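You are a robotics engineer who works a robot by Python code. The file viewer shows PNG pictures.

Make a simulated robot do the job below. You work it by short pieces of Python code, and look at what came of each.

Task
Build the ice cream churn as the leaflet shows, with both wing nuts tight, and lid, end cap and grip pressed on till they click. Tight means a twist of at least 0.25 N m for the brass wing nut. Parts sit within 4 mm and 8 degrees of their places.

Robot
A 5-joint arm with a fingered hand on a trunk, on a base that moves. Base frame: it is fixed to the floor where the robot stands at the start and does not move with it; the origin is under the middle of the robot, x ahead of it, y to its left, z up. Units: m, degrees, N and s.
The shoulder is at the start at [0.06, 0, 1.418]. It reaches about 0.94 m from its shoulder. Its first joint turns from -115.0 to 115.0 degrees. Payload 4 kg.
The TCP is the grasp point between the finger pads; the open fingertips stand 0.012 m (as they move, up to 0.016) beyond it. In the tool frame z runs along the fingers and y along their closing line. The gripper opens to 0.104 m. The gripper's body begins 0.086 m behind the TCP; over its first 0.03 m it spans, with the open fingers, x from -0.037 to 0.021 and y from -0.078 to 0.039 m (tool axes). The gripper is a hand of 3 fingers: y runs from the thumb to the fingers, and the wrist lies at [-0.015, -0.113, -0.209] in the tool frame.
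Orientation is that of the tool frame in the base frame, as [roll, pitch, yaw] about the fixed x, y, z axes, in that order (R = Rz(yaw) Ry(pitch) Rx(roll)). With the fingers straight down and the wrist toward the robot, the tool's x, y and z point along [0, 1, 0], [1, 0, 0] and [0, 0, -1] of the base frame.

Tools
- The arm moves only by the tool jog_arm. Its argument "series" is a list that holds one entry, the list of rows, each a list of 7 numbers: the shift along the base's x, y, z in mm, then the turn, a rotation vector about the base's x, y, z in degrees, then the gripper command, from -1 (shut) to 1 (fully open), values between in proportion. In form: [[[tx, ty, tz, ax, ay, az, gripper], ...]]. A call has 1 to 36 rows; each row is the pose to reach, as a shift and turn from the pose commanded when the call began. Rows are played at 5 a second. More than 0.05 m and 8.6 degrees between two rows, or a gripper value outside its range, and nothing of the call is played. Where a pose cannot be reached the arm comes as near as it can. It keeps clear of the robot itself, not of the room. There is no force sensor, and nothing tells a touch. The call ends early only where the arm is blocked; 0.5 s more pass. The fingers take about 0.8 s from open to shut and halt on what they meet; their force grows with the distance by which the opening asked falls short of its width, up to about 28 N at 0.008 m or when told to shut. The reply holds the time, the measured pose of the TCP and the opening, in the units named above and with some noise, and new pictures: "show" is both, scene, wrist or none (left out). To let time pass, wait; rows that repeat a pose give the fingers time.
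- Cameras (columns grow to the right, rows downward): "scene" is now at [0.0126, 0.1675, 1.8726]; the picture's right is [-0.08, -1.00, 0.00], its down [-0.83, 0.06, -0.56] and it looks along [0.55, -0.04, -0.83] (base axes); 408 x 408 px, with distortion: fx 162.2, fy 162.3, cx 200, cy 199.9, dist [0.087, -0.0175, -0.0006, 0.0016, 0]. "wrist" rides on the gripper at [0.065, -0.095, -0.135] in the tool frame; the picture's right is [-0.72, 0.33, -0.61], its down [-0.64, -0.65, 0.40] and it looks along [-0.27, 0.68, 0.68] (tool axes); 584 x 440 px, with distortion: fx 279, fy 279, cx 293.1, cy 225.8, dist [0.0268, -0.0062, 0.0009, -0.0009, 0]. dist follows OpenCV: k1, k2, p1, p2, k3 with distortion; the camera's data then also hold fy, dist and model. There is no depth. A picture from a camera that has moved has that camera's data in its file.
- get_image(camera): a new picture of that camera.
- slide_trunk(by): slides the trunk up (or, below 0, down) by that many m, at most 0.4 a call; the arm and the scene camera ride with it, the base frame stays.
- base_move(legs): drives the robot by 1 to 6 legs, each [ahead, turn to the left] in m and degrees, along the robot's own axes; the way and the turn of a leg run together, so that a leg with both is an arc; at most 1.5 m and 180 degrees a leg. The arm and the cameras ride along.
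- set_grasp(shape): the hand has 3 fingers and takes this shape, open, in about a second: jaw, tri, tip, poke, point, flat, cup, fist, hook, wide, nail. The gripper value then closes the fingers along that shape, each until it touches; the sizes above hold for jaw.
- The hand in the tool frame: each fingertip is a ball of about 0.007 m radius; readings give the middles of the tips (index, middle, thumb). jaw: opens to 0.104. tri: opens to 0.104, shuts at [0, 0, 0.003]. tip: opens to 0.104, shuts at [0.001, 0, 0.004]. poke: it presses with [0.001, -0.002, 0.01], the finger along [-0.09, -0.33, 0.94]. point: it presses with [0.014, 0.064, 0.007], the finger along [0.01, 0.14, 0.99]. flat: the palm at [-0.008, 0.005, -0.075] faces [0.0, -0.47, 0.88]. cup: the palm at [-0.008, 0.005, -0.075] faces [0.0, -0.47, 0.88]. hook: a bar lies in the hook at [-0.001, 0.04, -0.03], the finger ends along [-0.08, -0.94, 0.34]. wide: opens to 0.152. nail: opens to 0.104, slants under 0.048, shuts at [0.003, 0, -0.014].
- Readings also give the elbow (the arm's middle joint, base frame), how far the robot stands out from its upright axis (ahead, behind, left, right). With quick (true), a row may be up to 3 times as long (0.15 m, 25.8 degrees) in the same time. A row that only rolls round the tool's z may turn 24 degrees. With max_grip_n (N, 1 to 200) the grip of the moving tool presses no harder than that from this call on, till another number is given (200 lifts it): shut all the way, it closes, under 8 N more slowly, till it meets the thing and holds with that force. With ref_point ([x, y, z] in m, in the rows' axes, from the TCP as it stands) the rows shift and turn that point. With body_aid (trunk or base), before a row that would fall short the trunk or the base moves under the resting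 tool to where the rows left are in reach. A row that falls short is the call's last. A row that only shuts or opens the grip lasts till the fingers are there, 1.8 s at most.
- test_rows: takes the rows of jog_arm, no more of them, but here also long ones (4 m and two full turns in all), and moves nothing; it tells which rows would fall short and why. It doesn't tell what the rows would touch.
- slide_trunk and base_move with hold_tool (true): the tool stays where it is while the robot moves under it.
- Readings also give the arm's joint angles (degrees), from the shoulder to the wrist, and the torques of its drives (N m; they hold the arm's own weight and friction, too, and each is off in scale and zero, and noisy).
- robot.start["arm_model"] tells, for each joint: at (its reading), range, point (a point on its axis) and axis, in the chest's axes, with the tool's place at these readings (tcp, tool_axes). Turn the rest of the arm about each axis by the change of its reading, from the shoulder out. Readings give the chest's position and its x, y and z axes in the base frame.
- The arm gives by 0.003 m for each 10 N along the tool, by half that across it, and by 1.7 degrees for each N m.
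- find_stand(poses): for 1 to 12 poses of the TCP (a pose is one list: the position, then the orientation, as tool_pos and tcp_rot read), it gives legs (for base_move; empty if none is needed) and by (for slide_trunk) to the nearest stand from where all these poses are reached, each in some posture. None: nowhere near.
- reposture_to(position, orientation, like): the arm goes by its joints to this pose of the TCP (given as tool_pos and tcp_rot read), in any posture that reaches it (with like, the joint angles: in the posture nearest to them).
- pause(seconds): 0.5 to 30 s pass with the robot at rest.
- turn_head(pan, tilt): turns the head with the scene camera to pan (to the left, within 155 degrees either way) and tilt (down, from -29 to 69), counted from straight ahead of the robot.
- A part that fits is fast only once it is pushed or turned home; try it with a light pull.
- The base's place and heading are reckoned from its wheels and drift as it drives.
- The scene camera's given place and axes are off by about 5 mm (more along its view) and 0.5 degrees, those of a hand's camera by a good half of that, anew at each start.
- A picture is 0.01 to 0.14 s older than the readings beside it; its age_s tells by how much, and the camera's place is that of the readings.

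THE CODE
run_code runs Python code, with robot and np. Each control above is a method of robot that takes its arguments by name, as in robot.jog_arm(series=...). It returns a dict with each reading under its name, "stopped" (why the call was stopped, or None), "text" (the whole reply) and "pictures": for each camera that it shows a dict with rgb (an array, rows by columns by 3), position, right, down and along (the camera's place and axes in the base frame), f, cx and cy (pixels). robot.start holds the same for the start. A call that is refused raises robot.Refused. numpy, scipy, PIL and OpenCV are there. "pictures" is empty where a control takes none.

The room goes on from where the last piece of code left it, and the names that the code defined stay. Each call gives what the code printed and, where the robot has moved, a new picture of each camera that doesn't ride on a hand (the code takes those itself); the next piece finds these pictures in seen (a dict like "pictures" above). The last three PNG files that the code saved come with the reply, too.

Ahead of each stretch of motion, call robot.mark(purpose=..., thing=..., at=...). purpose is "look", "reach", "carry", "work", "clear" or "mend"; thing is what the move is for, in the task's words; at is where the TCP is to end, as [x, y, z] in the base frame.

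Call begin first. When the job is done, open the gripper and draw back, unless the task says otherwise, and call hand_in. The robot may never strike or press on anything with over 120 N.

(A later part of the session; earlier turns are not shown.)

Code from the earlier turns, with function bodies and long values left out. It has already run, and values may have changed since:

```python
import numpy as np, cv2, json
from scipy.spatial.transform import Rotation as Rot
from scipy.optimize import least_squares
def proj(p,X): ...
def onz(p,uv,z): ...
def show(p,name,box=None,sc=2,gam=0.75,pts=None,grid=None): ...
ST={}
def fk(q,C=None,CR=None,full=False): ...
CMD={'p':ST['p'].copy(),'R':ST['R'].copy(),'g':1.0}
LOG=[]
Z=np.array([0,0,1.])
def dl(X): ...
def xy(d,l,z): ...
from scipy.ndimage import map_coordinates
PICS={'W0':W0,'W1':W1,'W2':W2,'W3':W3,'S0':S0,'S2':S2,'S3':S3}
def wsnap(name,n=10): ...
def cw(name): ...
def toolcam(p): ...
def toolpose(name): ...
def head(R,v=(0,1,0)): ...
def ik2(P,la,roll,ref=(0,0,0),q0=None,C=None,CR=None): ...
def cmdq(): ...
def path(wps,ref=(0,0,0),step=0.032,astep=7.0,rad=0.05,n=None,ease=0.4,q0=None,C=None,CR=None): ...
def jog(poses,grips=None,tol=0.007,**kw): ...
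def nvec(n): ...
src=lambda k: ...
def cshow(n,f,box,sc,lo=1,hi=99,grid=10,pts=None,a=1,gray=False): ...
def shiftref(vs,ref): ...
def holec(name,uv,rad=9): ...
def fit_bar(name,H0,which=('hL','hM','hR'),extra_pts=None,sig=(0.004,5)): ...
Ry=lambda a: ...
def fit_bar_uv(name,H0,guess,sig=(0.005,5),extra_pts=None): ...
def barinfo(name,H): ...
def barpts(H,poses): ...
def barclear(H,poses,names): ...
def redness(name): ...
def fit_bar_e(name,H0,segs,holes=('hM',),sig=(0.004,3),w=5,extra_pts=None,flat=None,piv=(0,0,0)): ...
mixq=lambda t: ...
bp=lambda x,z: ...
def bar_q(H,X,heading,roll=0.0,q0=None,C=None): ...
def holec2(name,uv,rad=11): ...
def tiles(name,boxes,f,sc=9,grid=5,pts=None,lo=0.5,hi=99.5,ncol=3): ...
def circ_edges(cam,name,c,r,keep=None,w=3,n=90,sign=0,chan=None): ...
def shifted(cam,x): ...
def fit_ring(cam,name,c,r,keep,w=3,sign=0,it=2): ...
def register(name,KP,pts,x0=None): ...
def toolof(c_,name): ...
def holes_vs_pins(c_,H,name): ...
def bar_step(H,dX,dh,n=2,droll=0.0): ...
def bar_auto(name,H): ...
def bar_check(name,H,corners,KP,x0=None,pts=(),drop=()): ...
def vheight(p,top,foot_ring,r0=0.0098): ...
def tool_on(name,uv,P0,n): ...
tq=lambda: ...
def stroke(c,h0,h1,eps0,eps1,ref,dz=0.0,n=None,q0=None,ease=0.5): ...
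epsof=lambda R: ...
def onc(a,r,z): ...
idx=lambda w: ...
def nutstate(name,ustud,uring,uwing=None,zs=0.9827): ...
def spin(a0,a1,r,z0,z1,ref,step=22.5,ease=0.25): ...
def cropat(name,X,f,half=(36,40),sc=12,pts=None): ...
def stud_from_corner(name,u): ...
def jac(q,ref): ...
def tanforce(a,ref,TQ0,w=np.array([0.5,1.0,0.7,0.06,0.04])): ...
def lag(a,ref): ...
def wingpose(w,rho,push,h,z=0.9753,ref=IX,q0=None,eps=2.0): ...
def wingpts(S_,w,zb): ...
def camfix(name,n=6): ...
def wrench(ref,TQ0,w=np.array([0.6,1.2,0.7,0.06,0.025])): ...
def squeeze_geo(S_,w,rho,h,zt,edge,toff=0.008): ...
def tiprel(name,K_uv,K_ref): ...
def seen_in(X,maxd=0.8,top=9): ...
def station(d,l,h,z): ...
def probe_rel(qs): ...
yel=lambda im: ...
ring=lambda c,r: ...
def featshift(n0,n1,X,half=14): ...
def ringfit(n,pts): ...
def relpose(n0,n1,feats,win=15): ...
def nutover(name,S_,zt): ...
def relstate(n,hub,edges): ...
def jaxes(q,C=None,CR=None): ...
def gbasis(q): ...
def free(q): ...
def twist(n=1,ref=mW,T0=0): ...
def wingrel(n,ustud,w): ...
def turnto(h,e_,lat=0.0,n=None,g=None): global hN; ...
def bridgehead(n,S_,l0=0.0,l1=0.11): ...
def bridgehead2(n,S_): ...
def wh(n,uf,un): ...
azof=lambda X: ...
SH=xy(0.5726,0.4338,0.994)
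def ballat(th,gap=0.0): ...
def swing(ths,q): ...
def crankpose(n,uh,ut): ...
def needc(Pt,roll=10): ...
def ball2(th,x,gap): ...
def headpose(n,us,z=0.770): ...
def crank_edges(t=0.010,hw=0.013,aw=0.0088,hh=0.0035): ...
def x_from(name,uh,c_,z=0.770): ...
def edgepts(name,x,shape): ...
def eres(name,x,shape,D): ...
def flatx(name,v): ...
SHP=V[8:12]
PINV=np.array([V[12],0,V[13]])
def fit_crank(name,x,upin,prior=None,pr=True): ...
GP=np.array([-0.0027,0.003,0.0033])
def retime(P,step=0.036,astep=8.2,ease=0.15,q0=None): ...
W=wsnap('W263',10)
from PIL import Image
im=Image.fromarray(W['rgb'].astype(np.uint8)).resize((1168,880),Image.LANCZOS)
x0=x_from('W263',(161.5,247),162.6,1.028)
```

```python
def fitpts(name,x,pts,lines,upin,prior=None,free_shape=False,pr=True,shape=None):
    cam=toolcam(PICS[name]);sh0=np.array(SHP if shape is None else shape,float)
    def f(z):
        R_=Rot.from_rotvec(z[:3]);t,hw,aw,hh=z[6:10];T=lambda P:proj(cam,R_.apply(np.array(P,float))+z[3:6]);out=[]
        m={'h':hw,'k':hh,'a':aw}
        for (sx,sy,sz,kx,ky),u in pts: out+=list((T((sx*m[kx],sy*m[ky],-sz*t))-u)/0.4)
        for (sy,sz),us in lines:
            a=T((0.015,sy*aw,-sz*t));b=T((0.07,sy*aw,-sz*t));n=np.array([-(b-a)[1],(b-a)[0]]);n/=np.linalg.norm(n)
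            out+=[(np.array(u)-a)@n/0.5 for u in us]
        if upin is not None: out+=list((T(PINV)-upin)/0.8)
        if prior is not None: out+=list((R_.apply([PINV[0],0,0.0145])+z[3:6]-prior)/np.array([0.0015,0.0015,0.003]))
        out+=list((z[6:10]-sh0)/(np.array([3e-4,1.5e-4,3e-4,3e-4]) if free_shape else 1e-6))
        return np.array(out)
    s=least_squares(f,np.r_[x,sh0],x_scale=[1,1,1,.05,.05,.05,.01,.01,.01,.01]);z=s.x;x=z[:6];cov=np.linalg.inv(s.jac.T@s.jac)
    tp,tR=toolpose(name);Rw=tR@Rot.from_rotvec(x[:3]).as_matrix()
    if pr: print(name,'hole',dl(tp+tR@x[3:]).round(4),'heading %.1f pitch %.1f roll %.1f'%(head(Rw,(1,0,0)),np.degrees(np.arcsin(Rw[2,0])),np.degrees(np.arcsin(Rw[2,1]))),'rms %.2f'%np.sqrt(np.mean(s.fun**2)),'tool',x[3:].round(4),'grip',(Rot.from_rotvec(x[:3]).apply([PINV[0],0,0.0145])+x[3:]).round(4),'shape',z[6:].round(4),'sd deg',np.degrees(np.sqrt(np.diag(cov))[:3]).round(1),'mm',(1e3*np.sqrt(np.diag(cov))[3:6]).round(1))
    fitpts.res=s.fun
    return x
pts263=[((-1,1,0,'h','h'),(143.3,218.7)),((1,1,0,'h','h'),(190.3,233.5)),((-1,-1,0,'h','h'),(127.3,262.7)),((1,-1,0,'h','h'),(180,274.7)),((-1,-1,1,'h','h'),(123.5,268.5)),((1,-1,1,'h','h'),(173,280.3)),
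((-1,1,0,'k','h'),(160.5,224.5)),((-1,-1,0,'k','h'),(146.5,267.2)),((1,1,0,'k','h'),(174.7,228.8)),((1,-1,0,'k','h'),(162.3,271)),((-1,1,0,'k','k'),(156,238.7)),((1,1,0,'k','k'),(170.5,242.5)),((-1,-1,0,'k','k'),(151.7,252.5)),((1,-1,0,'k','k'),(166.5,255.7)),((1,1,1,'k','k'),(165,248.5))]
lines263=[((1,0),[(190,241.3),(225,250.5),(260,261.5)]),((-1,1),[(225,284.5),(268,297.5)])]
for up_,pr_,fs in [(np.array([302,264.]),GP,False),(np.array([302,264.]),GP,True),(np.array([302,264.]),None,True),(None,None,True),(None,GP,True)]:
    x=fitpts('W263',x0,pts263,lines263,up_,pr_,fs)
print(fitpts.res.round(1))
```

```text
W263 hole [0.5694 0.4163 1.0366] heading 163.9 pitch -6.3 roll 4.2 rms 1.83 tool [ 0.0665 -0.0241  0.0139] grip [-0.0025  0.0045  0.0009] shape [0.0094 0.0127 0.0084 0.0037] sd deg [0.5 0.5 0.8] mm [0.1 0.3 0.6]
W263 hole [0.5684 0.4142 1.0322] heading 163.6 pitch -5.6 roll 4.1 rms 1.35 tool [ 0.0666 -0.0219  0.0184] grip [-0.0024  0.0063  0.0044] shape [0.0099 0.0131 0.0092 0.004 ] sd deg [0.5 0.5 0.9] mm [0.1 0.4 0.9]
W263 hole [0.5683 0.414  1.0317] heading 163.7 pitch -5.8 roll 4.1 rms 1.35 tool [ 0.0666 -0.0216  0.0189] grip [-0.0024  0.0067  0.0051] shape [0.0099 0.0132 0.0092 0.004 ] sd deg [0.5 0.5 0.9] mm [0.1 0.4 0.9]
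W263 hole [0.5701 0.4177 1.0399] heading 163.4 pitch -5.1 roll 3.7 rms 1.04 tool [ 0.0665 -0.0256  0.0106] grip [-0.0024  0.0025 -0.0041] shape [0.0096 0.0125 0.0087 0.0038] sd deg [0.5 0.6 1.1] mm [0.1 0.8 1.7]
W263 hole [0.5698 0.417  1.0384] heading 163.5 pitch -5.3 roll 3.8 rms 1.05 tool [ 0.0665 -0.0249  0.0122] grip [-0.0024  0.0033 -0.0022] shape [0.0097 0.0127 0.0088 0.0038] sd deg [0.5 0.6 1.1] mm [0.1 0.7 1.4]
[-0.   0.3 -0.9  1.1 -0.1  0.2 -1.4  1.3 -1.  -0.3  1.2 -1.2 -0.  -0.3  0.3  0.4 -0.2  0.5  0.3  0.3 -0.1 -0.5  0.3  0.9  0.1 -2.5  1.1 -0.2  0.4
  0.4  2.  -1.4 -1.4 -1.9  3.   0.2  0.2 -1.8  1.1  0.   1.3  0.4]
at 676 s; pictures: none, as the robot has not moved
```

```python
for n in ['W259','W260','W261','W262','W263']:
    if n in PICS: print(n,PICS[n]['tips'].round(4).tolist())
XK=fitpts('W263',x0,pts263,lines263,None,GP,True)
RK=Rot.from_rotvec(XK[:3]).as_matrix();HK=XK[3:].copy()
def crank_at(q,X=None):
    X=XK if X is None else X
    p,R=fk(q);Rw=R@Rot.from_rotvec(X[:3]).as_matrix();return dl(p+R@X[3:]).round(4),round(head(Rw,(1,0,0)),1),np.degrees(np.arcsin(Rw[2,:2])).round(1)
print(crank_at(cmdq()),cmdq())
for la in(-30,-33,-37,-41,-44):
    for ro in(-171.8,171.8):
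        q,e=ik2(xy(0.5726,0.4338,1.0),la,ro,HK,cmdq());print(la,ro,q.round(1),round(e,5),crank_at(q))
p=cw('W263')
print('shaft top',dl(onz(p,(143.5,303),0.994)),[dl(onz(p,u,0.994)).round(4) for u in[(138,299.5),(149.5,299.5),(149,308),(137,308)]])
print(robot.get_image(camera='scene')['text'][:900])
```

```text
W259 [[0.005, 0.0057, 0.0043], [-0.0116, 0.006, 0.0037], [-0.0005, -0.0083, 0.0039]]
W260 [[0.0056, 0.0036, 0.0025], [-0.0116, 0.006, 0.0037], [0.0008, -0.0074, 0.0031]]
W261 [[0.0056, 0.0036, 0.0025], [-0.0116, 0.006, 0.0037], [0.0008, -0.0061, 0.0027]]
W262 [[0.006, 0.0028, 0.0029], [-0.0116, 0.006, 0.0037], [0.0009, -0.0049, 0.0018]]
W263 [[0.006, 0.0028, 0.0029], [-0.0116, 0.006, 0.0037], [0.0009, -0.0049, 0.0018]]
W263 hole [0.5698 0.417  1.0384] heading 163.5 pitch -5.3 roll 3.8 rms 1.05 tool [ 0.0665 -0.0249  0.0122] grip [-0.0024  0.0033 -0.0022] shape [0.0097 0.0127 0.0088 0.0038] sd deg [0.5 0.6 1.1] mm [0.1 0.7 1.4]
(array([0.5706, 0.4176, 1.0366]), np.float64(163.5), array([-5.2,  3.9])) [ -72.8763   44.7507  100.4101   72.7683 -170.7093]
-30 -171.8 [ -73.7   45.9  103.8   60.2 -171.8] 0.0 (array([0.5726, 0.4338, 1.    ]), np.float64(164.4), array([-6.7, -3.9]))
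-30 171.8 [-71.2  42.7 107.9  59.3 171.8] 0.0 (array([0.5726, 0.4338, 1.    ]), np.float64(176.0), array([ 0.9, -7. ]))
-33 -171.8 [ -73.7   47.7  101.    64.3 -171.8] 0.0 (array([0.5726, 0.4338, 1.    ]), np.float64(164.7), array([-5.9, -1. ]))
-33 171.8 [-71.2  44.3 105.1  63.5 171.8] 0.0 (array([0.5726, 0.4338, 1.    ]), np.float64(175.9), array([ 2.4, -4.4]))
-37 -171.8 [ -73.7   50.1   97.2   69.7 -171.8] 0.0 (array([0.5726, 0.4338, 1.    ]), np.float64(165.1), array([-4.8,  2.8]))
-37 171.8 [-71.2  46.7 101.3  69.1 171.8] 0.0 (array([0.5726, 0.4338, 1.    ]), np.float64(175.7), array([ 4.3, -0.9]))
-41 -171.8 [ -73.7   52.6   93.3   75.1 -171.8] 0.0 (array([0.5726, 0.4338, 1.    ]), np.float64(165.4), array([-3.7,  6.7]))
-41 171.8 [-71.2  49.1  97.3  74.5 171.8] 0.0 (array([0.5726, 0.4338, 1.    ]), np.float64(175.4), array([6.3, 2.6]))
-44 -171.8 [ -73.7   54.6   90.3   79.1 -171.8] 0.0 (array([0.5726, 0.4338, 1.    ]), np.float64(165.5), array([-2.8,  9.6]))
-44 171.8 [-71.2  51.   94.3  78.6 171.8] 0.0 (array([0.5726, 0.4338, 1.    ]), np.float64(175.1), array([7.7, 5.2]))
shaft top [0.5718 0.4343 0.994 ] [array([0.5747, 0.4318, 0.994 ]), array([0.5684, 0.4326, 0.994 ]), array([0.5689, 0.4378, 0.994 ]), array([0.5753, 0.4369, 0.994 ])]
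taken
at 676 s; pictures: none, as the robot has not moved
```

```python
print(LOG[-1][:200])
SHP2=np.array([0.010,0.013,0.009,0.004])
XK=fitpts('W263',x0,pts263,lines263,np.array([302,264.]),None,False,shape=SHP2)
RK=Rot.from_rotvec(XK[:3]).as_matrix();HB=XK[3:]+RK@[0,0,-0.010]
camt=toolcam(PICS['W263'])['position'];print('HB',HB,'ray',dl(CMD['R']@(HB-camt)/np.linalg.norm(HB-camt)),SH)
tgt=xy(0.5726,0.4338,0.994+0.007)
P=path([(tgt,-35.5,-171.7)],ref=HB,step=0.012,n=5)
print(crank_at(path.q),path.q)
robot.mark(purpose='carry',thing='crank',at=P[-1][0].tolist())
jog(P)
W=wsnap('W264',4);print(W['tips'].round(4).tolist())
cshow('W264','a.png',(110,205,330,345),5)
cshow('W264','b.png',(112,212,200,300),11,grid=5)
```

```text
clock: 676.0
tool_pos: [0.5971, 0.3015, 1.0425]
tcp_rot: [179.6, -5.8, -53.5]
width: 0.0
shape: jaw
fingertips: [[0.006, 0.0028, 0.0029], [-0.0116, 0.006, 0.0037], [0.0009, -0.0049, 0.0018]]
joint ang
W263 hole [0.5686 0.4146 1.0329] heading 163.7 pitch -5.8 roll 4.3 rms 1.26 tool [ 0.0666 -0.0223  0.0176] grip [-0.0024  0.0061  0.004 ] shape [0.01  0.013 0.009 0.004] sd deg [0.5 0.5 0.8] mm [0.1 0.3 0.6]
HB [ 0.0668 -0.022   0.0276] ray [-0.1899 -0.3945 -0.8991] [0.663  0.2766 0.994 ]
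(array([0.5717, 0.4344, 1.0109]), np.float64(165.3), array([-5.8,  1.9])) [ -73.885    47.2703   98.6712   69.5585 -171.7   ]
t 677.4 dl [0.5025 0.4574 1.0236] err [-1.6  0.3  1.4] [-0.1 -0.2  0.1] w 0.0 q [ -74.1   47.1   98.9   69.4 -171.5] tq [  0.13 -16.01  -4.87   0.35  -0.01] zc 1.3029
W264 vs cmd: read [-1.6  0.3  1.4] [-0.07 -0.21  0.09] cam [-1.1 -0.   1.1] [ 0.02 -0.12  0.14] fk [-1.3  0.5  0.5] [-0.01 -0.15  0.05]
[[0.006, 0.0028, 0.0029], [-0.0116, 0.006, 0.0037], [0.0009, -0.0049, 0.0018]]
at 677 s; pictures: scene, a.png, b.png
```

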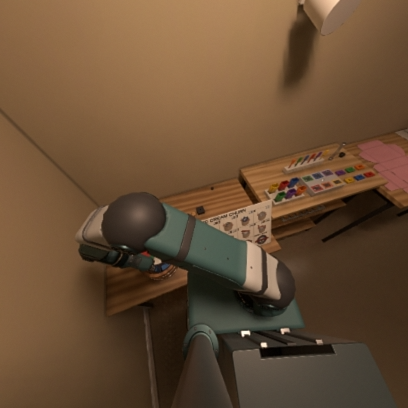

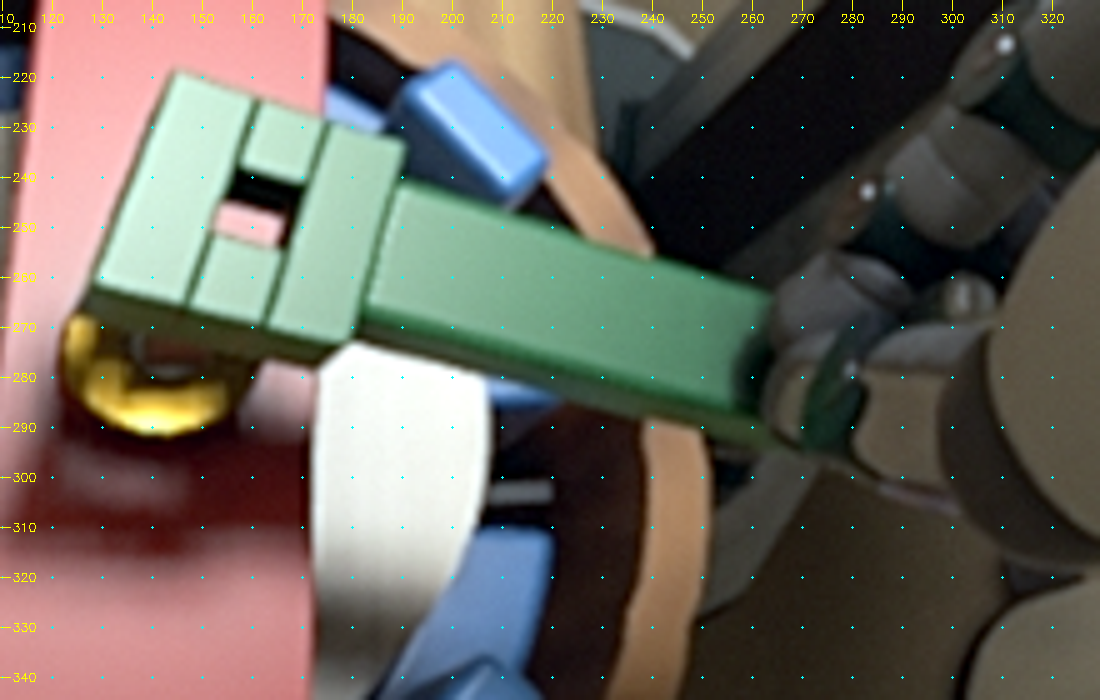

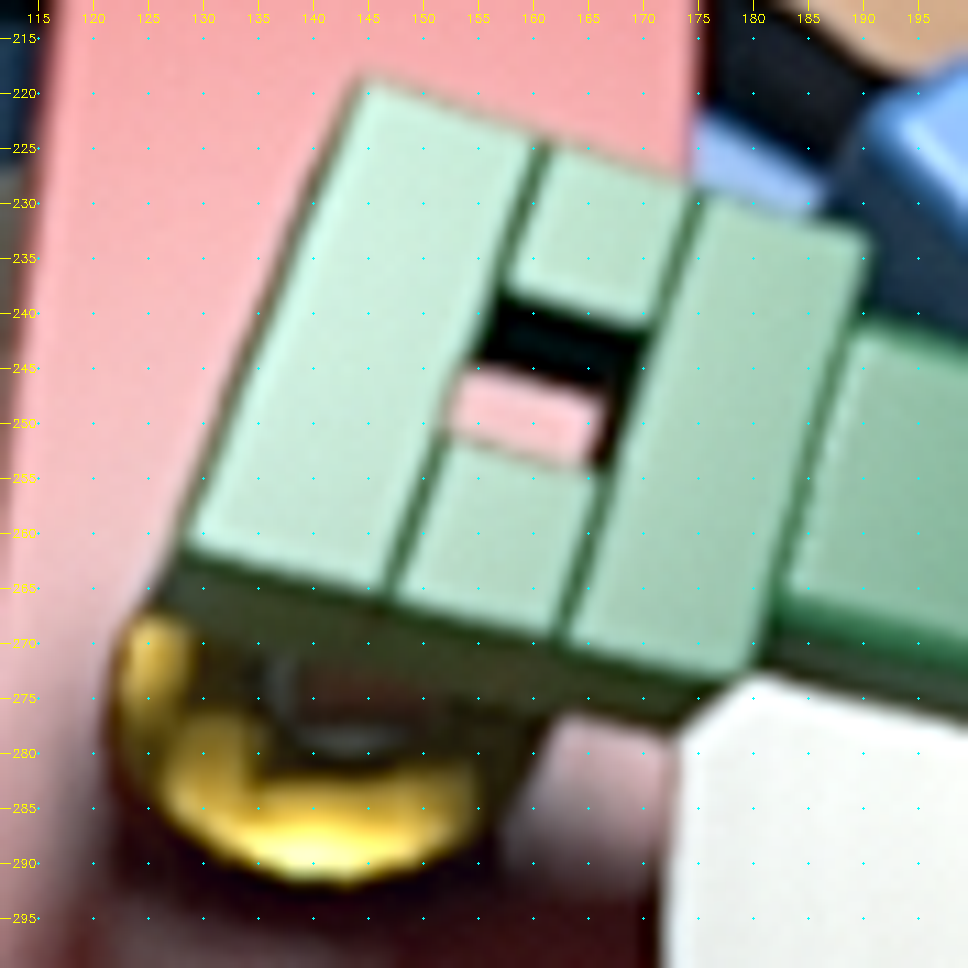

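```python
show(PICS['W264'],'a.png',sc=2,grid=20)
```

```text
at 677 s; pictures: a.png
```

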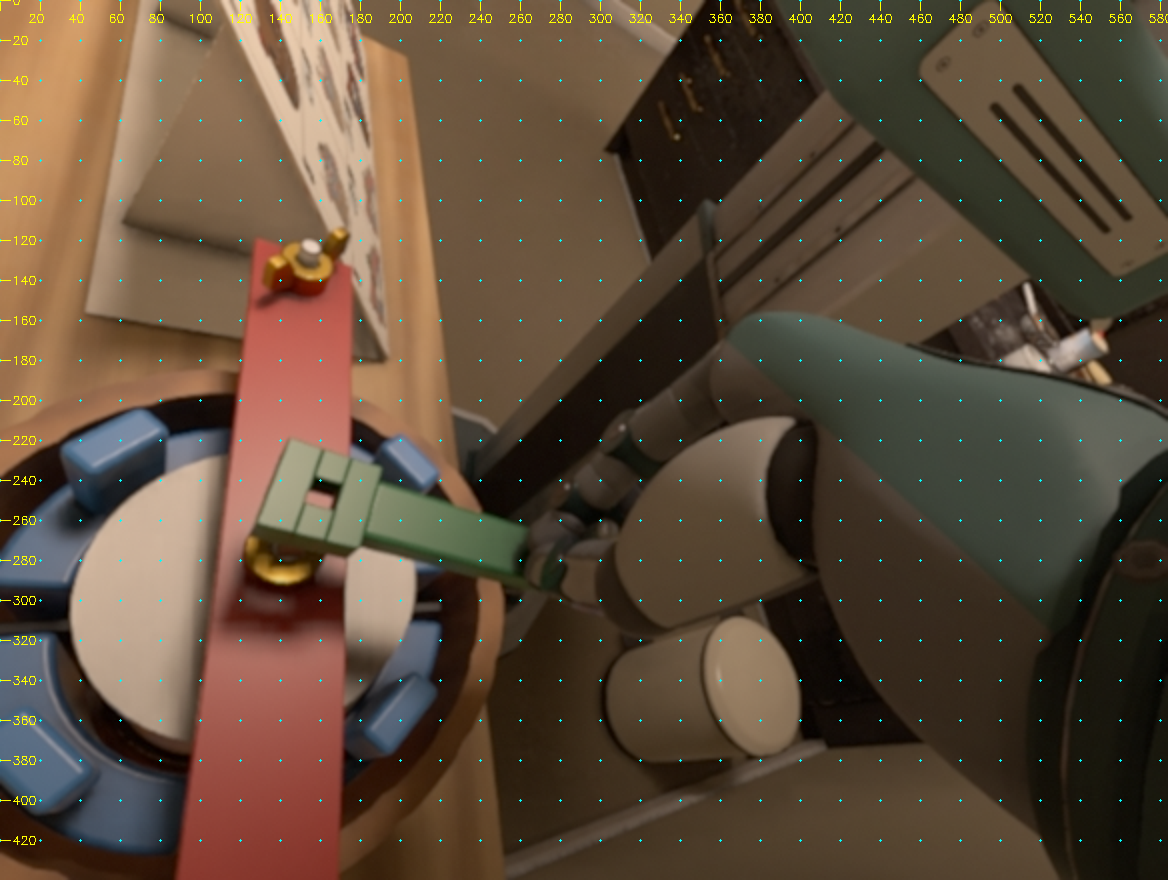

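```python
def scan(name,P0,dirv,half=0.004,ch='rg',width=None):
    "edge position along a line on a level, from P0 along dirv"
    im=PICS[name]['rgb'].astype(float);G={'rg':np.log(im[...,0]+4)-np.log(im[...,1]+4),'g':np.log(im[...,1]+4)}[ch];s=np.arange(-half,half,0.00005)
    U=proj(cw(name),P0+s[:,None]*dirv);v=map_coordinates(G,U[:,::-1].T,order=3,prefilter=False);g=np.abs(np.gradient(v));return s[np.argmax(g)]
bu=nvec(87.7);bn=nvec(177.7);S0=xy(0.5726,0.4338,0.9627)
def bridge_off(name,ls):
    out=[]
    for l_ in ls: out.append([scan(name,S0+bu*l_+sg*bn*0.02,bn) + sg*0.02 for sg in(-1,1)])
    return np.array(out)*1e3
for n in('W263','W264'):
    o=bridge_off(n,[-0.09,-0.08,-0.07,0.03,0.035,0.04,0.045,0.05]);print(n,o.round(1).tolist(),o.mean(1).round(2))
    print('collar +l edge',[round((scan(n,S0+Z*0.001+nvec(a)*0.0135,nvec(a),0.003,'g')+0.0135)*1e3,2) for a in(30,45,60,75,90,105,120)])
    print('stud R',dl(onz(cw(n),{'W263':(143.3,160.5),'W264':(155.3,123)}[n],0.9845)))
print(featshift('W263','W264',xy(0.5675,0.315,0.972),16))
sh=np.array([0.5,-1.1])
pts264=[(a,tuple(np.array(u)+sh)) for a,u in pts263];lines264=[(a,[tuple(np.array(u)+sh*k) for u,k in zip(us,ks)]) for (a,us),ks in zip(lines263,[(0.8,0.5,0.2),(0.5,0.1)])]
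X4=fitpts('W264',XK,pts264,lines264,np.array([302,264.]),None,False,shape=SHP2)
cshow('W264','b.png',(112,212,200,300),11,grid=5,pts=np.array([u for a,u in pts264]+[proj(cw('W264'),xy(0.5718,0.4343,0.994))]))
```

```text
W263 [[-19.0, 20.8], [-18.6, 20.6], [-17.6, 17.6], [-19.5, 20.3], [-18.8, 19.8], [-18.8, 19.5], [-19.1, 19.3], [-19.1, 20.6]] [ 0.92  1.02 -0.    0.45  0.5   0.4   0.15  0.8 ]
collar +l edge [np.float64(11.5), np.float64(11.65), np.float64(11.7), np.float64(11.75), np.float64(11.75), np.float64(11.9), np.float64(12.0)]
stud R [0.5668 0.3142 0.9845]
W264 [[-18.8, 20.4], [-19.6, 20.1], [-19.0, 19.8], [-20.2, 18.6], [-20.0, 19.8], [-19.9, 20.0], [-19.4, 19.2], [-20.1, 18.8]] [ 0.82  0.25  0.42 -0.75 -0.08  0.05 -0.08 -0.6 ]
collar +l edge [np.float64(11.9), np.float64(12.15), np.float64(12.4), np.float64(12.55), np.float64(12.55), np.float64(12.45), np.float64(12.15)]
stud R [0.568  0.3164 0.9845]
(np.float64(1.0), np.float64(1.0), 0.976)
W264 hole [0.5706 0.4338 1.0127] heading 165.3 pitch -6.3 roll 1.9 rms 1.35 tool [ 0.0667 -0.0218  0.0171] grip [-0.0024  0.0064  0.0041] shape [0.01  0.013 0.009 0.004] sd deg [0.5 0.5 0.8] mm [0.1 0.3 0.6]
at 677 s; pictures: b.png
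```

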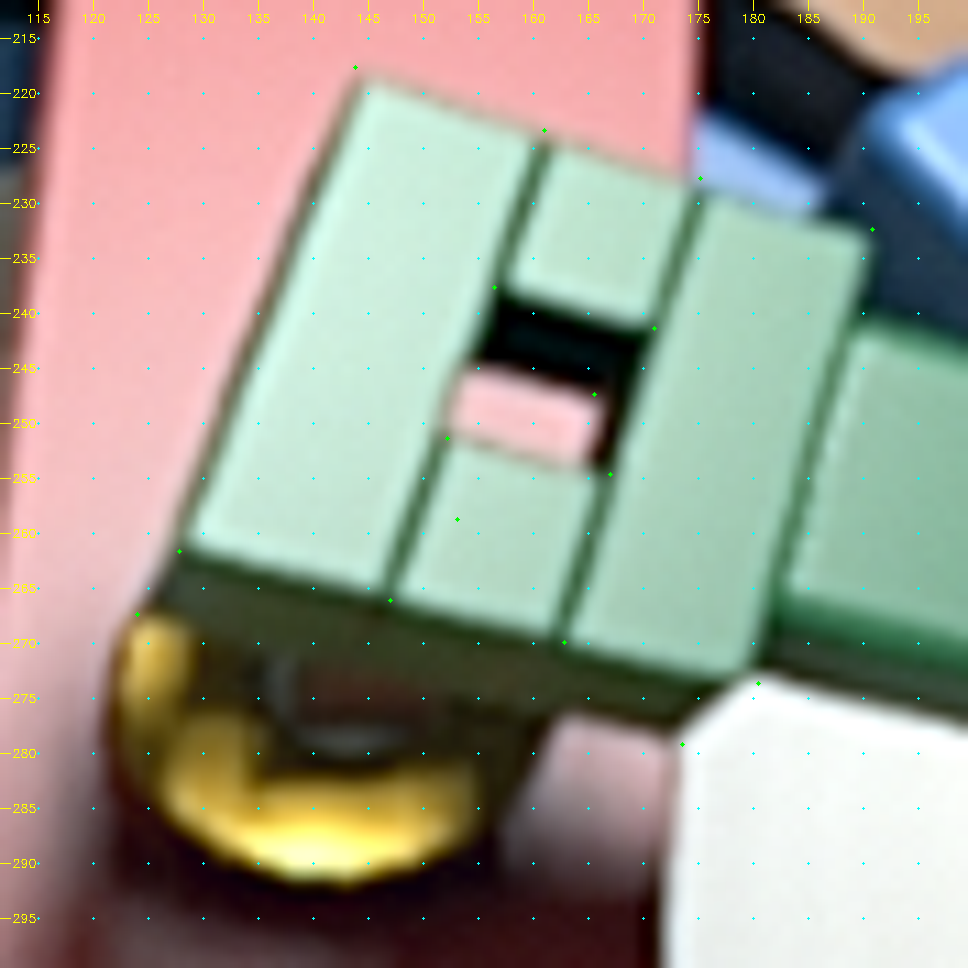

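```python
RK=Rot.from_rotvec(X4[:3]).as_matrix();HB=X4[3:]+RK@[0,0,-0.010]
tp,tR=toolpose('W264');hb=tp+tR@HB;print(dl(hb))
dv=xy(0.5725,0.4351,0.994)-hb;ry=CMD['R']@(HB-camt);ry/=-ry[2];print(dl(dv),dl(ry))
T0=tq()-free(ST['q'])
P=shiftref([dv-ry*0.005,dv-ry*0.002,dv,dv+ry*0.0012],HB)
jog(P)
W=wsnap('W265',6);print(W['tips'].round(4).tolist(),(tq()-free(ST['q'])-T0).round(2))
cshow('W265','b.png',(112,205,200,293),11,grid=5)
```

```text
[0.5715 0.4332 1.0027]
[ 0.001   0.0019 -0.0087] [-0.1825 -0.3989 -1.    ]
Traceback (most recent call last):
  File "code32", line 36, in qof
    return least_squares(f,q0,x_scale=50).x
           ~~~~~~~~~~~~~^^^^^^^^^^^^^^^^^
  File "code32", line 35, in <lambda>
    f=lambda q:(lambda a:np.r_[(a[0]-p)*10,Rot.from_matrix(a[1]@R.T).as_rotvec()])(fk(q,C,CR))
                                                                                   ~~^^^^^^^^
  File "code3", line 21, in fk
    o=fk_chest(q,full)
  File "code3", line 10, in fk_chest
    return R@T0+t,R@R0
           ~^~~
ValueError: matmul: Input operand 1 has a mismatch in its core dimension 0, with gufunc signature (n?,k),(k,m?)->(n?,m?) (size 5 is different from 3)
at 677 s; pictures: none, as the robot has not moved
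```

```python
import linecache,re
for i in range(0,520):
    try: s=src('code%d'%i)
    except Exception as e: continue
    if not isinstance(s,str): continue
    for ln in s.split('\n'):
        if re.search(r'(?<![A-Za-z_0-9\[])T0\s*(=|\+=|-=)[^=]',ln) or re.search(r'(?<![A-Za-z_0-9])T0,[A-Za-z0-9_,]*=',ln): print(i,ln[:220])
print(robot.start['arm_model']['tcp'])
```

```text
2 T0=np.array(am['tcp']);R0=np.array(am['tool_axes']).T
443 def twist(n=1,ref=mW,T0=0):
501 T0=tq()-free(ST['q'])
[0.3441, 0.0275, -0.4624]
at 677 s; pictures: none, as the robot has not moved
```

```python
T0=np.array(robot.start['arm_model']['tcp'])
p_,R_=fk(ST['q']);print('fk-check',((p_-CMD['p'])*1e3).round(1),'expected [-1.3 0.5 0.5]')
assert np.linalg.norm((p_-CMD['p'])*1e3-[-1.3,0.5,0.5])<0.3
TQ0=tq()-free(ST['q'])
P=shiftref([dv-ry*0.005,dv-ry*0.002,dv,dv+ry*0.0012],HB)
jog(P)
W=wsnap('W265',6);print(W['tips'].round(4).tolist(),(tq()-free(ST['q'])-TQ0).round(2))
cshow('W265','b.png',(112,205,200,293),11,grid=5)
```

```text
fk-check [-1.3  0.5  0.5] expected [-1.3 0.5 0.5]
t 678.6 dl [0.5027 0.4583 1.0117] err [-2.2 -0.1 -0.6] [ 0.  -0.2  0.2] w 0.0 q [ -74.1   48.6   98.1   68.6 -171.5] tq [  0.88 -16.77  -4.48   0.29  -0.07] zc 1.3029
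W265 vs cmd: read [-2.2 -0.1 -0.6] [ 0.01 -0.15  0.18] cam [-1.8  1.1 -0.6] [-0.08 -0.08  0.1 ] fk [-0.7  0.9  0.2] [ 0.07 -0.22  0.04]
[[0.0062, 0.0024, 0.002], [-0.0116, 0.006, 0.0037], [0.0009, -0.0049, 0.0018]] [ 0.75 -0.58  0.33 -0.06 -0.06]
at 679 s; pictures: scene, b.png
```

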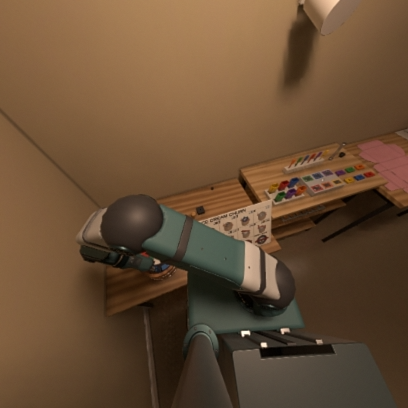

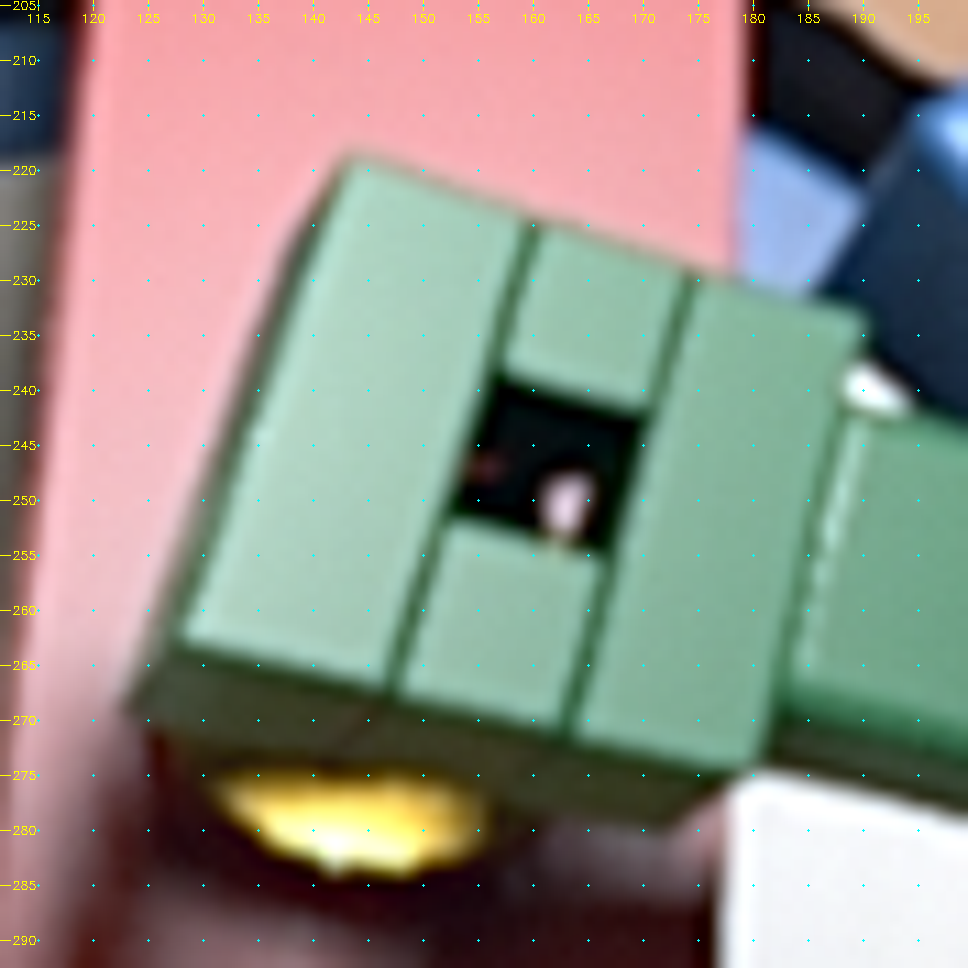

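```python
pts265=[((-1,1,0,'h','h'),(143.0,217.7)),((1,1,0,'h','h'),(190.7,233.0)),((-1,-1,0,'h','h'),(127.3,262.9)),((1,-1,0,'h','h'),(180.5,275)),((-1,-1,1,'h','h'),(122.3,269)),((1,-1,1,'h','h'),(172.5,280.5)),
((-1,1,0,'k','h'),(160.2,223.7)),((-1,-1,0,'k','h'),(147.0,267.7)),((1,1,0,'k','h'),(174.6,228.4)),((1,-1,0,'k','h'),(163,271.5)),((-1,1,0,'k','k'),(156.4,238.2)),((1,1,0,'k','k'),(171,242.2)),((-1,-1,0,'k','k'),(152,251.7)),((1,-1,0,'k','k'),(167,255.6))]
cshow('W265','a.png',(170,225,330,315),7,grid=5,hi=97)
im=PICS['W265']['rgb'];sub=np.clip(im/40.*255,0,255);show(sub,'c.png',(145,232,178,262),sc=26,gam=0.7,grid=2)
for n in('W265',):
    o=bridge_off(n,[-0.09,-0.08,-0.07,0.03,0.035,0.04,0.045,0.05]);print(n,o.round(1).tolist(),o.mean(1).round(2))
    print('collar +l edge',[round((scan(n,S0+Z*0.001+nvec(a)*0.0135,nvec(a),0.003,'g')+0.0135)*1e3,2) for a in(30,45,60,75,90,105,120)])
print(featshift('W264','W265',xy(0.5675,0.315,0.972),16),featshift('W263','W265',xy(0.5675,0.315,0.972),16))
X5=fitpts('W265',X4,pts265,[],np.array([302,264.]),None,False,shape=SHP2)
```

```text
W265 [[-17.5, 21.4], [-17.7, 21.1], [-18.3, 20.5], [-18.2, 19.2], [-18.9, 20.2], [-18.9, 20.8], [-18.9, 20.3], [-19.0, 19.8]] [1.97 1.72 1.15 0.55 0.7  0.97 0.72 0.42]
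collar +l edge [np.float64(12.85), np.float64(11.45), np.float64(12.0), np.float64(12.55), np.float64(12.85), np.float64(12.9), np.float64(12.3)]
(np.float64(-1.0), np.float64(1.25), 0.989) (np.float64(0.0), np.float64(2.25), 0.956)
W265 hole [0.571  0.4377 1.0039] heading 166.7 pitch -9.3 roll 1.9 rms 1.23 tool [ 0.0665 -0.0236  0.0144] grip [-0.0025  0.0066  0.0052] shape [0.01  0.013 0.009 0.004] sd deg [0.5 0.6 1.1] mm [0.1 0.3 0.6]
at 679 s; pictures: a.png, c.png
```

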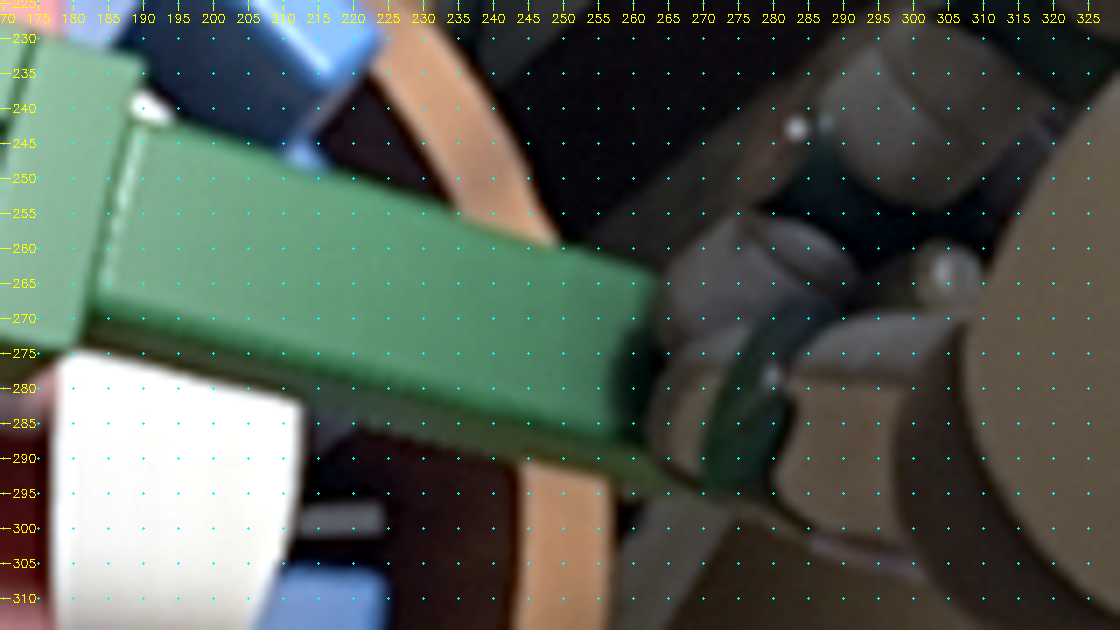

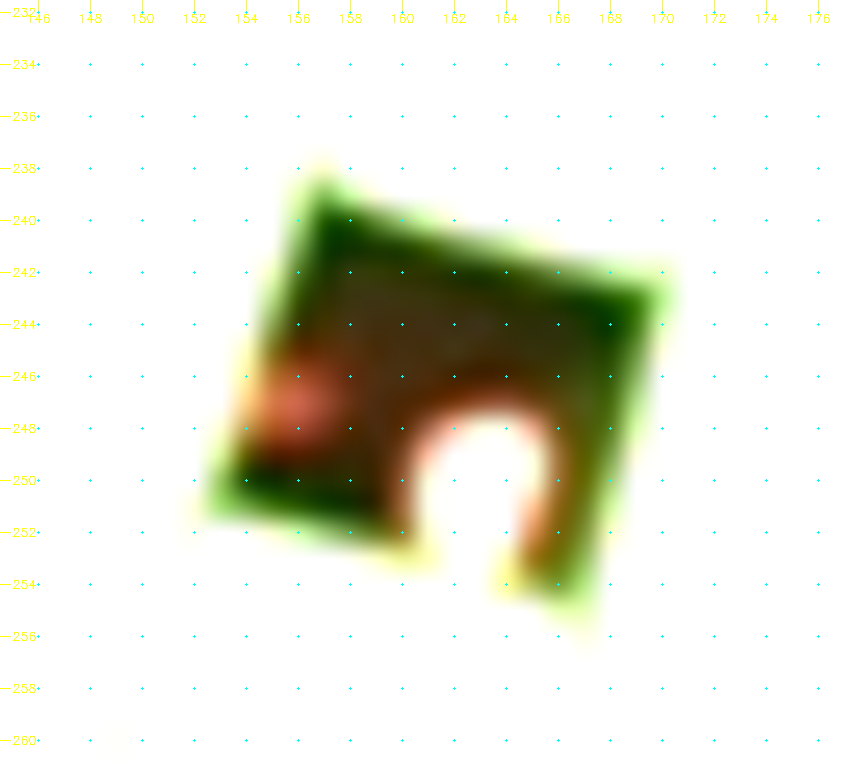

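```python
print(PICS['W265']['rgb'][245:257,152:168].round().astype(int)[...,0])
print(PICS['W265']['rgb'][245:257,152:168].round().astype(int)[...,1])
print(PICS['W265']['rgb'][250,162],PICS['W265']['rgb'][247,156],'bridge',PICS['W265']['rgb'][215,160],PICS['W264']['rgb'][249,159],'chamfer263',PICS['W263']['rgb'][304,148],PICS['W263']['rgb'][303,143])
X5=fitpts('W265',X4,pts265,[((1,0),[(191,241.3),(225,250.7),(260,262)]),((-1,1),[(225,284.5),(265,296.5)])],np.array([304.5,264.]),None,False,shape=SHP2)
p=cw('W265');tp,tR=toolpose('W265');RK=Rot.from_rotvec(X5[:3]).as_matrix()
hbw=tp+tR@(X5[3:]+RK@[0,0,-0.01]);print('hb',dl(hbw),proj(p,hbw))
for c in [(-1,1),(1,1),(1,-1),(-1,-1)]: print(c,proj(p,tp+tR@(X5[3:]+RK@[c[0]*0.004,c[1]*0.004,-0.01])).round(1),proj(p,xy(0.5716,0.4353,0.994)+nvec(177.5)*c[0]*0.0032+nvec(267.5)*c[1]*0.0032).round(1))
names=[n for n in PICS if n[1:].isdigit() and int(n[1:])>190]
for n in names:
    try:
        p=cw(n);u=proj(p,SH);dist=np.linalg.norm(p['position']-SH)
        if dist<0.19 and 0<u[0]<584 and 0<u[1]<440: print(n,round(dist,3),u.round())
    except Exception as e: pass
```

```text
[[102  76  42  16  10  10   8   6   6   6   6   5   5   4   4   3]
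 [ 96  70  41  25  22  16  10   8   7   7   6   6   6   6   6   5]
 [ 89  61  39  31  29  20  11   7   7   9  14  18  18  13   9   8]
 [ 80  48  27  22  21  14   8   7   9  22  44  59  57  35  14   8]
 [ 67  32  10   8   8   6   5   6  15  43  81 104  94  57  20   9]
 [ 53  20   2   1   2   2   3   6  19  59 107 131 107  59  21  11]
 [ 44  22  13   6   4   1   1   4  21  63 114 134  99  45  17  12]
 [ 51  52  48  38  30  20  14  11  20  57 102 116  80  32  14  15]
 [ 70  84  83  75  67  56  47  40  36  53  80  82  53  21  12  19]
 [ 82  99 101  98  94  88  81  74  67  73  84  69  43  25  15  25]
 [ 89 103 105 104 102 100  98  95  91  92  94  82  66  52  35  35]
 [ 95 104 104 104 103 102 100 100  99  98  98  93  87  76  55  46]]
[[109  83  45  14   4   4   4   3   4   4   4   3   3   4   4   5]
 [102  73  37  14   8   5   3   4   4   3   2   2   3   4   5   7]
 [ 95  61  30  14  11   7   4   3   3   3   5   8   9   6   7   9]
 [ 86  49  20   8   6   4   3   3   4  12  27  39  39  23   9   9]
 [ 74  37  10   2   2   2   3   3   7  27  56  75  68  39  13   9]
 [ 63  28   7   3   4   3   4   3  10  40  77  96  77  39  13  11]
 [ 56  33  22  14   9   6   4   3  12  43  84  99  70  28  11  14]
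 [ 64  64  59  49  39  28  20  13  15  41  76  87  57  18  10  19]
 [ 83  96  94  86  77  66  56  46  37  44  64  64  39  14  13  26]
 [ 94 109 111 108 104  98  92  83  72  72  77  62  40  27  21  35]
 [ 99 111 112 112 111 110 108 104  99  97  96  84  70  60  46  48]
 [104 112 111 111 111 110 110 110 108 106 105 101  96  88  69  60]]
[107.1667  77.3333  69.    ] [29.     10.6667  6.8333] bridge [177.6667  95.3333  81.    ] [180.5 116.  100. ] chamfer263 [71.  54.2 38.4] [57.  43.1 27.7]
W265 hole [0.5711 0.438  1.0045] heading 166.4 pitch -8.5 roll 1.6 rms 1.07 tool [ 0.0665 -0.0239  0.0137] grip [-0.0025  0.0059  0.0035] shape [0.01  0.013 0.009 0.004] sd deg [0.5 0.5 0.8] mm [0.1 0.3 0.6]
hb [0.5725 0.4374 0.9946] [155.3265 252.4947]
(-1, 1) [149.8 244. ] [150.9 244. ]
(1, 1) [164.3 248.1] [163.2 244.7]
(1, -1) [160.8 261. ] [162.8 255. ]
(-1, -1) [145.8 257.1] [150.3 254.5]
W207 0.189 [264. 287.]
W208 0.176 [279. 278.]
W209 0.167 [290. 273.]
W210 0.152 [312. 259.]
W211 0.15 [315. 256.]
W230 0.187 [ 93. 223.]
W231 0.164 [ 74. 213.]
W232 0.164 [ 76. 213.]
W233 0.165 [ 69. 216.]
W234 0.163 [ 71. 214.]
W235 0.155 [ 67. 220.]
W236 0.155 [ 74. 220.]
W237 0.155 [ 74. 220.]
W238 0.155 [ 70. 219.]
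W264 0.189 [152. 258.]
W265 0.179 [155. 247.]
at 679 s; pictures: none, as the robot has not moved
```

```python
GPn=X5[3:]+RK@[PINV[0],0,0.0145]
tp,tR=toolpose('W265');g=tp+tR@GPn;h=tp+tR@X5[3:];r_=g-h;print(dl(r_))
sx=-nvec(166.4)*0.0008
vs=[sx]+[sx+Rot.from_rotvec(Z*np.radians(a)).apply(r_)-r_ for a in(1.5,4.5,7.5,10,11.3)]
print(dl(np.array(vs)))
P=shiftref(vs,GPn)
robot.mark(purpose='work',thing='crank',at=P[-1][0].tolist())
jog(P)
W=wsnap('W266',6);print(W['tips'].round(4).tolist(),(tq()-free(ST['q'])-TQ0).round(2))
cshow('W266','a.png',(110,205,330,345),5)
cshow('W266','b.png',(105,215,200,310),10,grid=5)
```

```text
[-0.0736  0.0182  0.0033]
[[ 0.0008 -0.0002 -0.    ]
 [ 0.0003 -0.0021 -0.    ]
 [-0.0004 -0.006  -0.    ]
 [-0.001  -0.0099 -0.    ]
 [-0.0013 -0.0132  0.    ]
 [-0.0014 -0.015  -0.    ]]
t 680.2 dl [0.5024 0.444  1.0116] err [-1.   0.4 -0.7] [-0.1 -0.2  0.1] w 0.0 q [ -73.1   47.2  101.1   67.  -171.5] tq [  0.94 -16.15  -4.09   0.4   -0.07] zc 1.3029
W266 vs cmd: read [-1.   0.4 -0.7] [-0.07 -0.21  0.06] cam [-1.   0.7  1.8] [ 0.   -0.08  0.19] fk [-0.3  1.3  0.7] [ 0.06 -0.22  0.02]
[[0.0062, 0.0024, 0.002], [-0.011, 0.0074, 0.0042], [0.0001, -0.0046, 0.0021]] [ 0.81 -0.36  0.56  0.05 -0.06]
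at 680 s; pictures: scene, a.png, b.png
```

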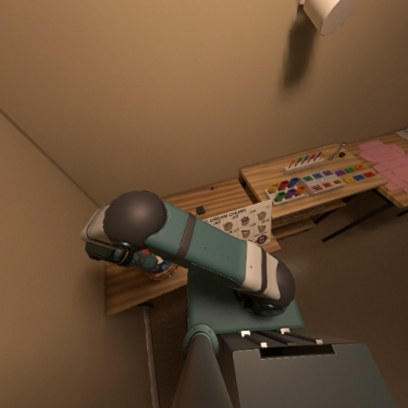

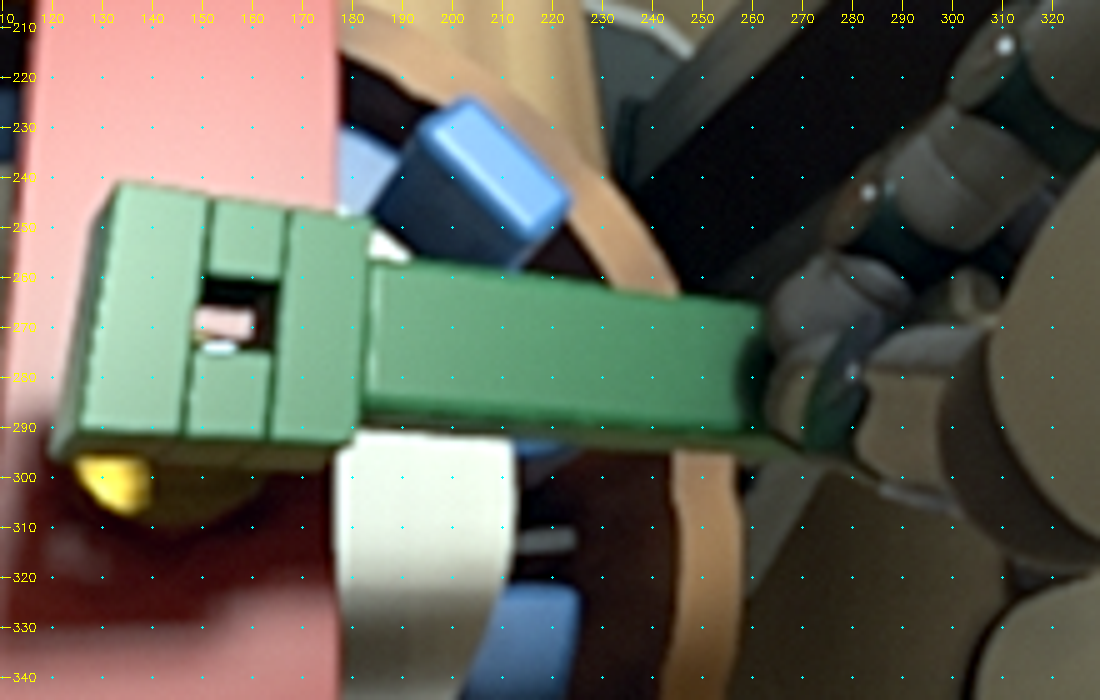

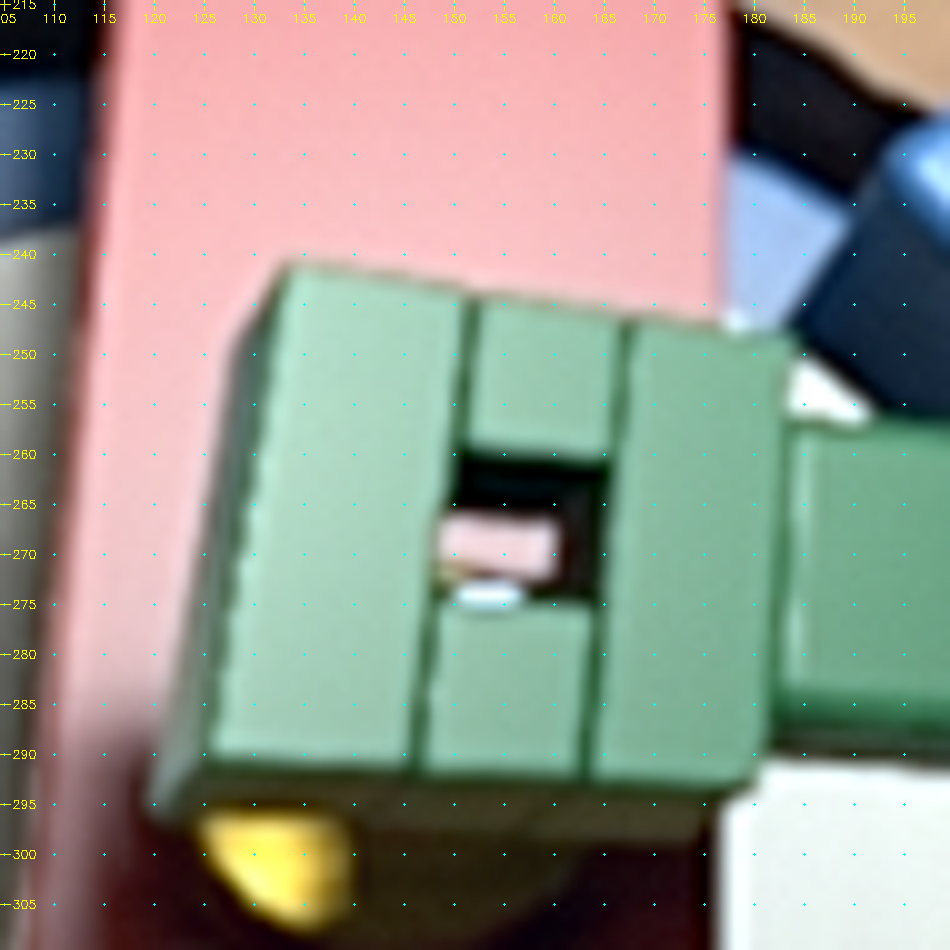

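```python
pts266=[((-1,1,0,'h','h'),(132.6,240.3)),((1,1,0,'h','h'),(184,248.3)),((-1,-1,0,'h','h'),(124.7,290.7)),((1,-1,0,'h','h'),(180.5,293.6)),((-1,-1,1,'h','h'),(119,296.8)),((1,-1,1,'h','h'),(174.5,299.2)),((-1,1,1,'h','h'),(127.5,249)),
((-1,1,0,'k','h'),(152,243.3)),((-1,-1,0,'k','h'),(146,292)),((1,1,0,'k','h'),(167.7,245.8)),((1,-1,0,'k','h'),(162.8,292.8)),((-1,1,0,'k','k'),(150.3,259.2)),((1,1,0,'k','k'),(166,261)),((-1,-1,0,'k','k'),(148,274.2)),((1,-1,0,'k','k'),(164.5,275.4)),((1,1,1,'k','k'),(160.3,267))]
lines266=[((1,0),[(185,256.3),(225,260.8),(260,265)]),((-1,1),[(182,290.5),(210,292),(250,295)])]
cshow('W266','a.png',(230,240,325,310),10,grid=5,hi=97)
for up_,fs in [(np.array([305,264.5]),False),(None,False),(np.array([305,264.5]),True)]:
    X6=fitpts('W266',X5,pts266,lines266,up_,None,fs,shape=SHP2)
print(fitpts.res.round(1))
for n in('W266',):
    o=bridge_off(n,[-0.09,-0.08,-0.07,0.04,0.045,0.05]);print(n,o.round(1).tolist(),o.mean(1).round(2))
print(featshift('W265','W266',xy(0.5675,0.315,0.972),16),featshift('W263','W266',xy(0.5675,0.315,0.972),16))
print(dl(onz(cw('W266'),(153.5,272.5),0.994)))
```

```text
W266 hole [0.5726 0.4331 1.0058] heading 173.7 pitch -6.7 roll 0.5 rms 1.19 tool [ 0.0612 -0.0342  0.0147] grip [-0.0024  0.0053  0.0022] shape [0.01  0.013 0.009 0.004] sd deg [0.4 0.4 0.7] mm [0.1 0.2 0.5]
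W266 hole [0.5728 0.4334 1.0067] heading 173.5 pitch -5.9 roll -0.3 rms 1.04 tool [ 0.0612 -0.0345  0.0138] grip [-0.0022  0.0049  0.0003] shape [0.01  0.013 0.009 0.004] sd deg [0.4 0.5 0.8] mm [0.1 0.2 0.5]
W266 hole [0.5722 0.4324 1.0038] heading 173.4 pitch -6.0 roll 0.4 rms 1.01 tool [ 0.0611 -0.0333  0.0166] grip [-0.0024  0.0059  0.0033] shape [0.0105 0.0132 0.0087 0.004 ] sd deg [0.4 0.4 0.8] mm [0.1 0.4 0.9]
[ 0.1  0.8  0.2 -0.  -0.1  0.7  1.3  0.3  1.7 -1.  -0.8 -1.9  0.6 -2.9 -0.5  0.4 -0.6  0.  -0.6 -0.   0.3  0.1 -1.2  0.6 -0.   0.7 -0.   0.1  0.2
  0.6 -1.1  0.8  1.2 -0.6 -1.7 -0.8 -1.1  0.3  1.  -2.3  1.6  1.6 -0.9  0.1]
W266 [[-18.2, 21.4], [-18.6, 20.3], [-18.9, 20.3], [-19.1, 19.6], [-19.0, 19.4], [-19.2, 20.5]] [1.62 0.9  0.7  0.25 0.2  0.7 ]
(np.float64(0.25), np.float64(-2.25), 0.986) (np.float64(0.25), np.float64(-0.25), 0.982)
[0.5723 0.4319 0.994 ]
at 680 s; pictures: a.png
```

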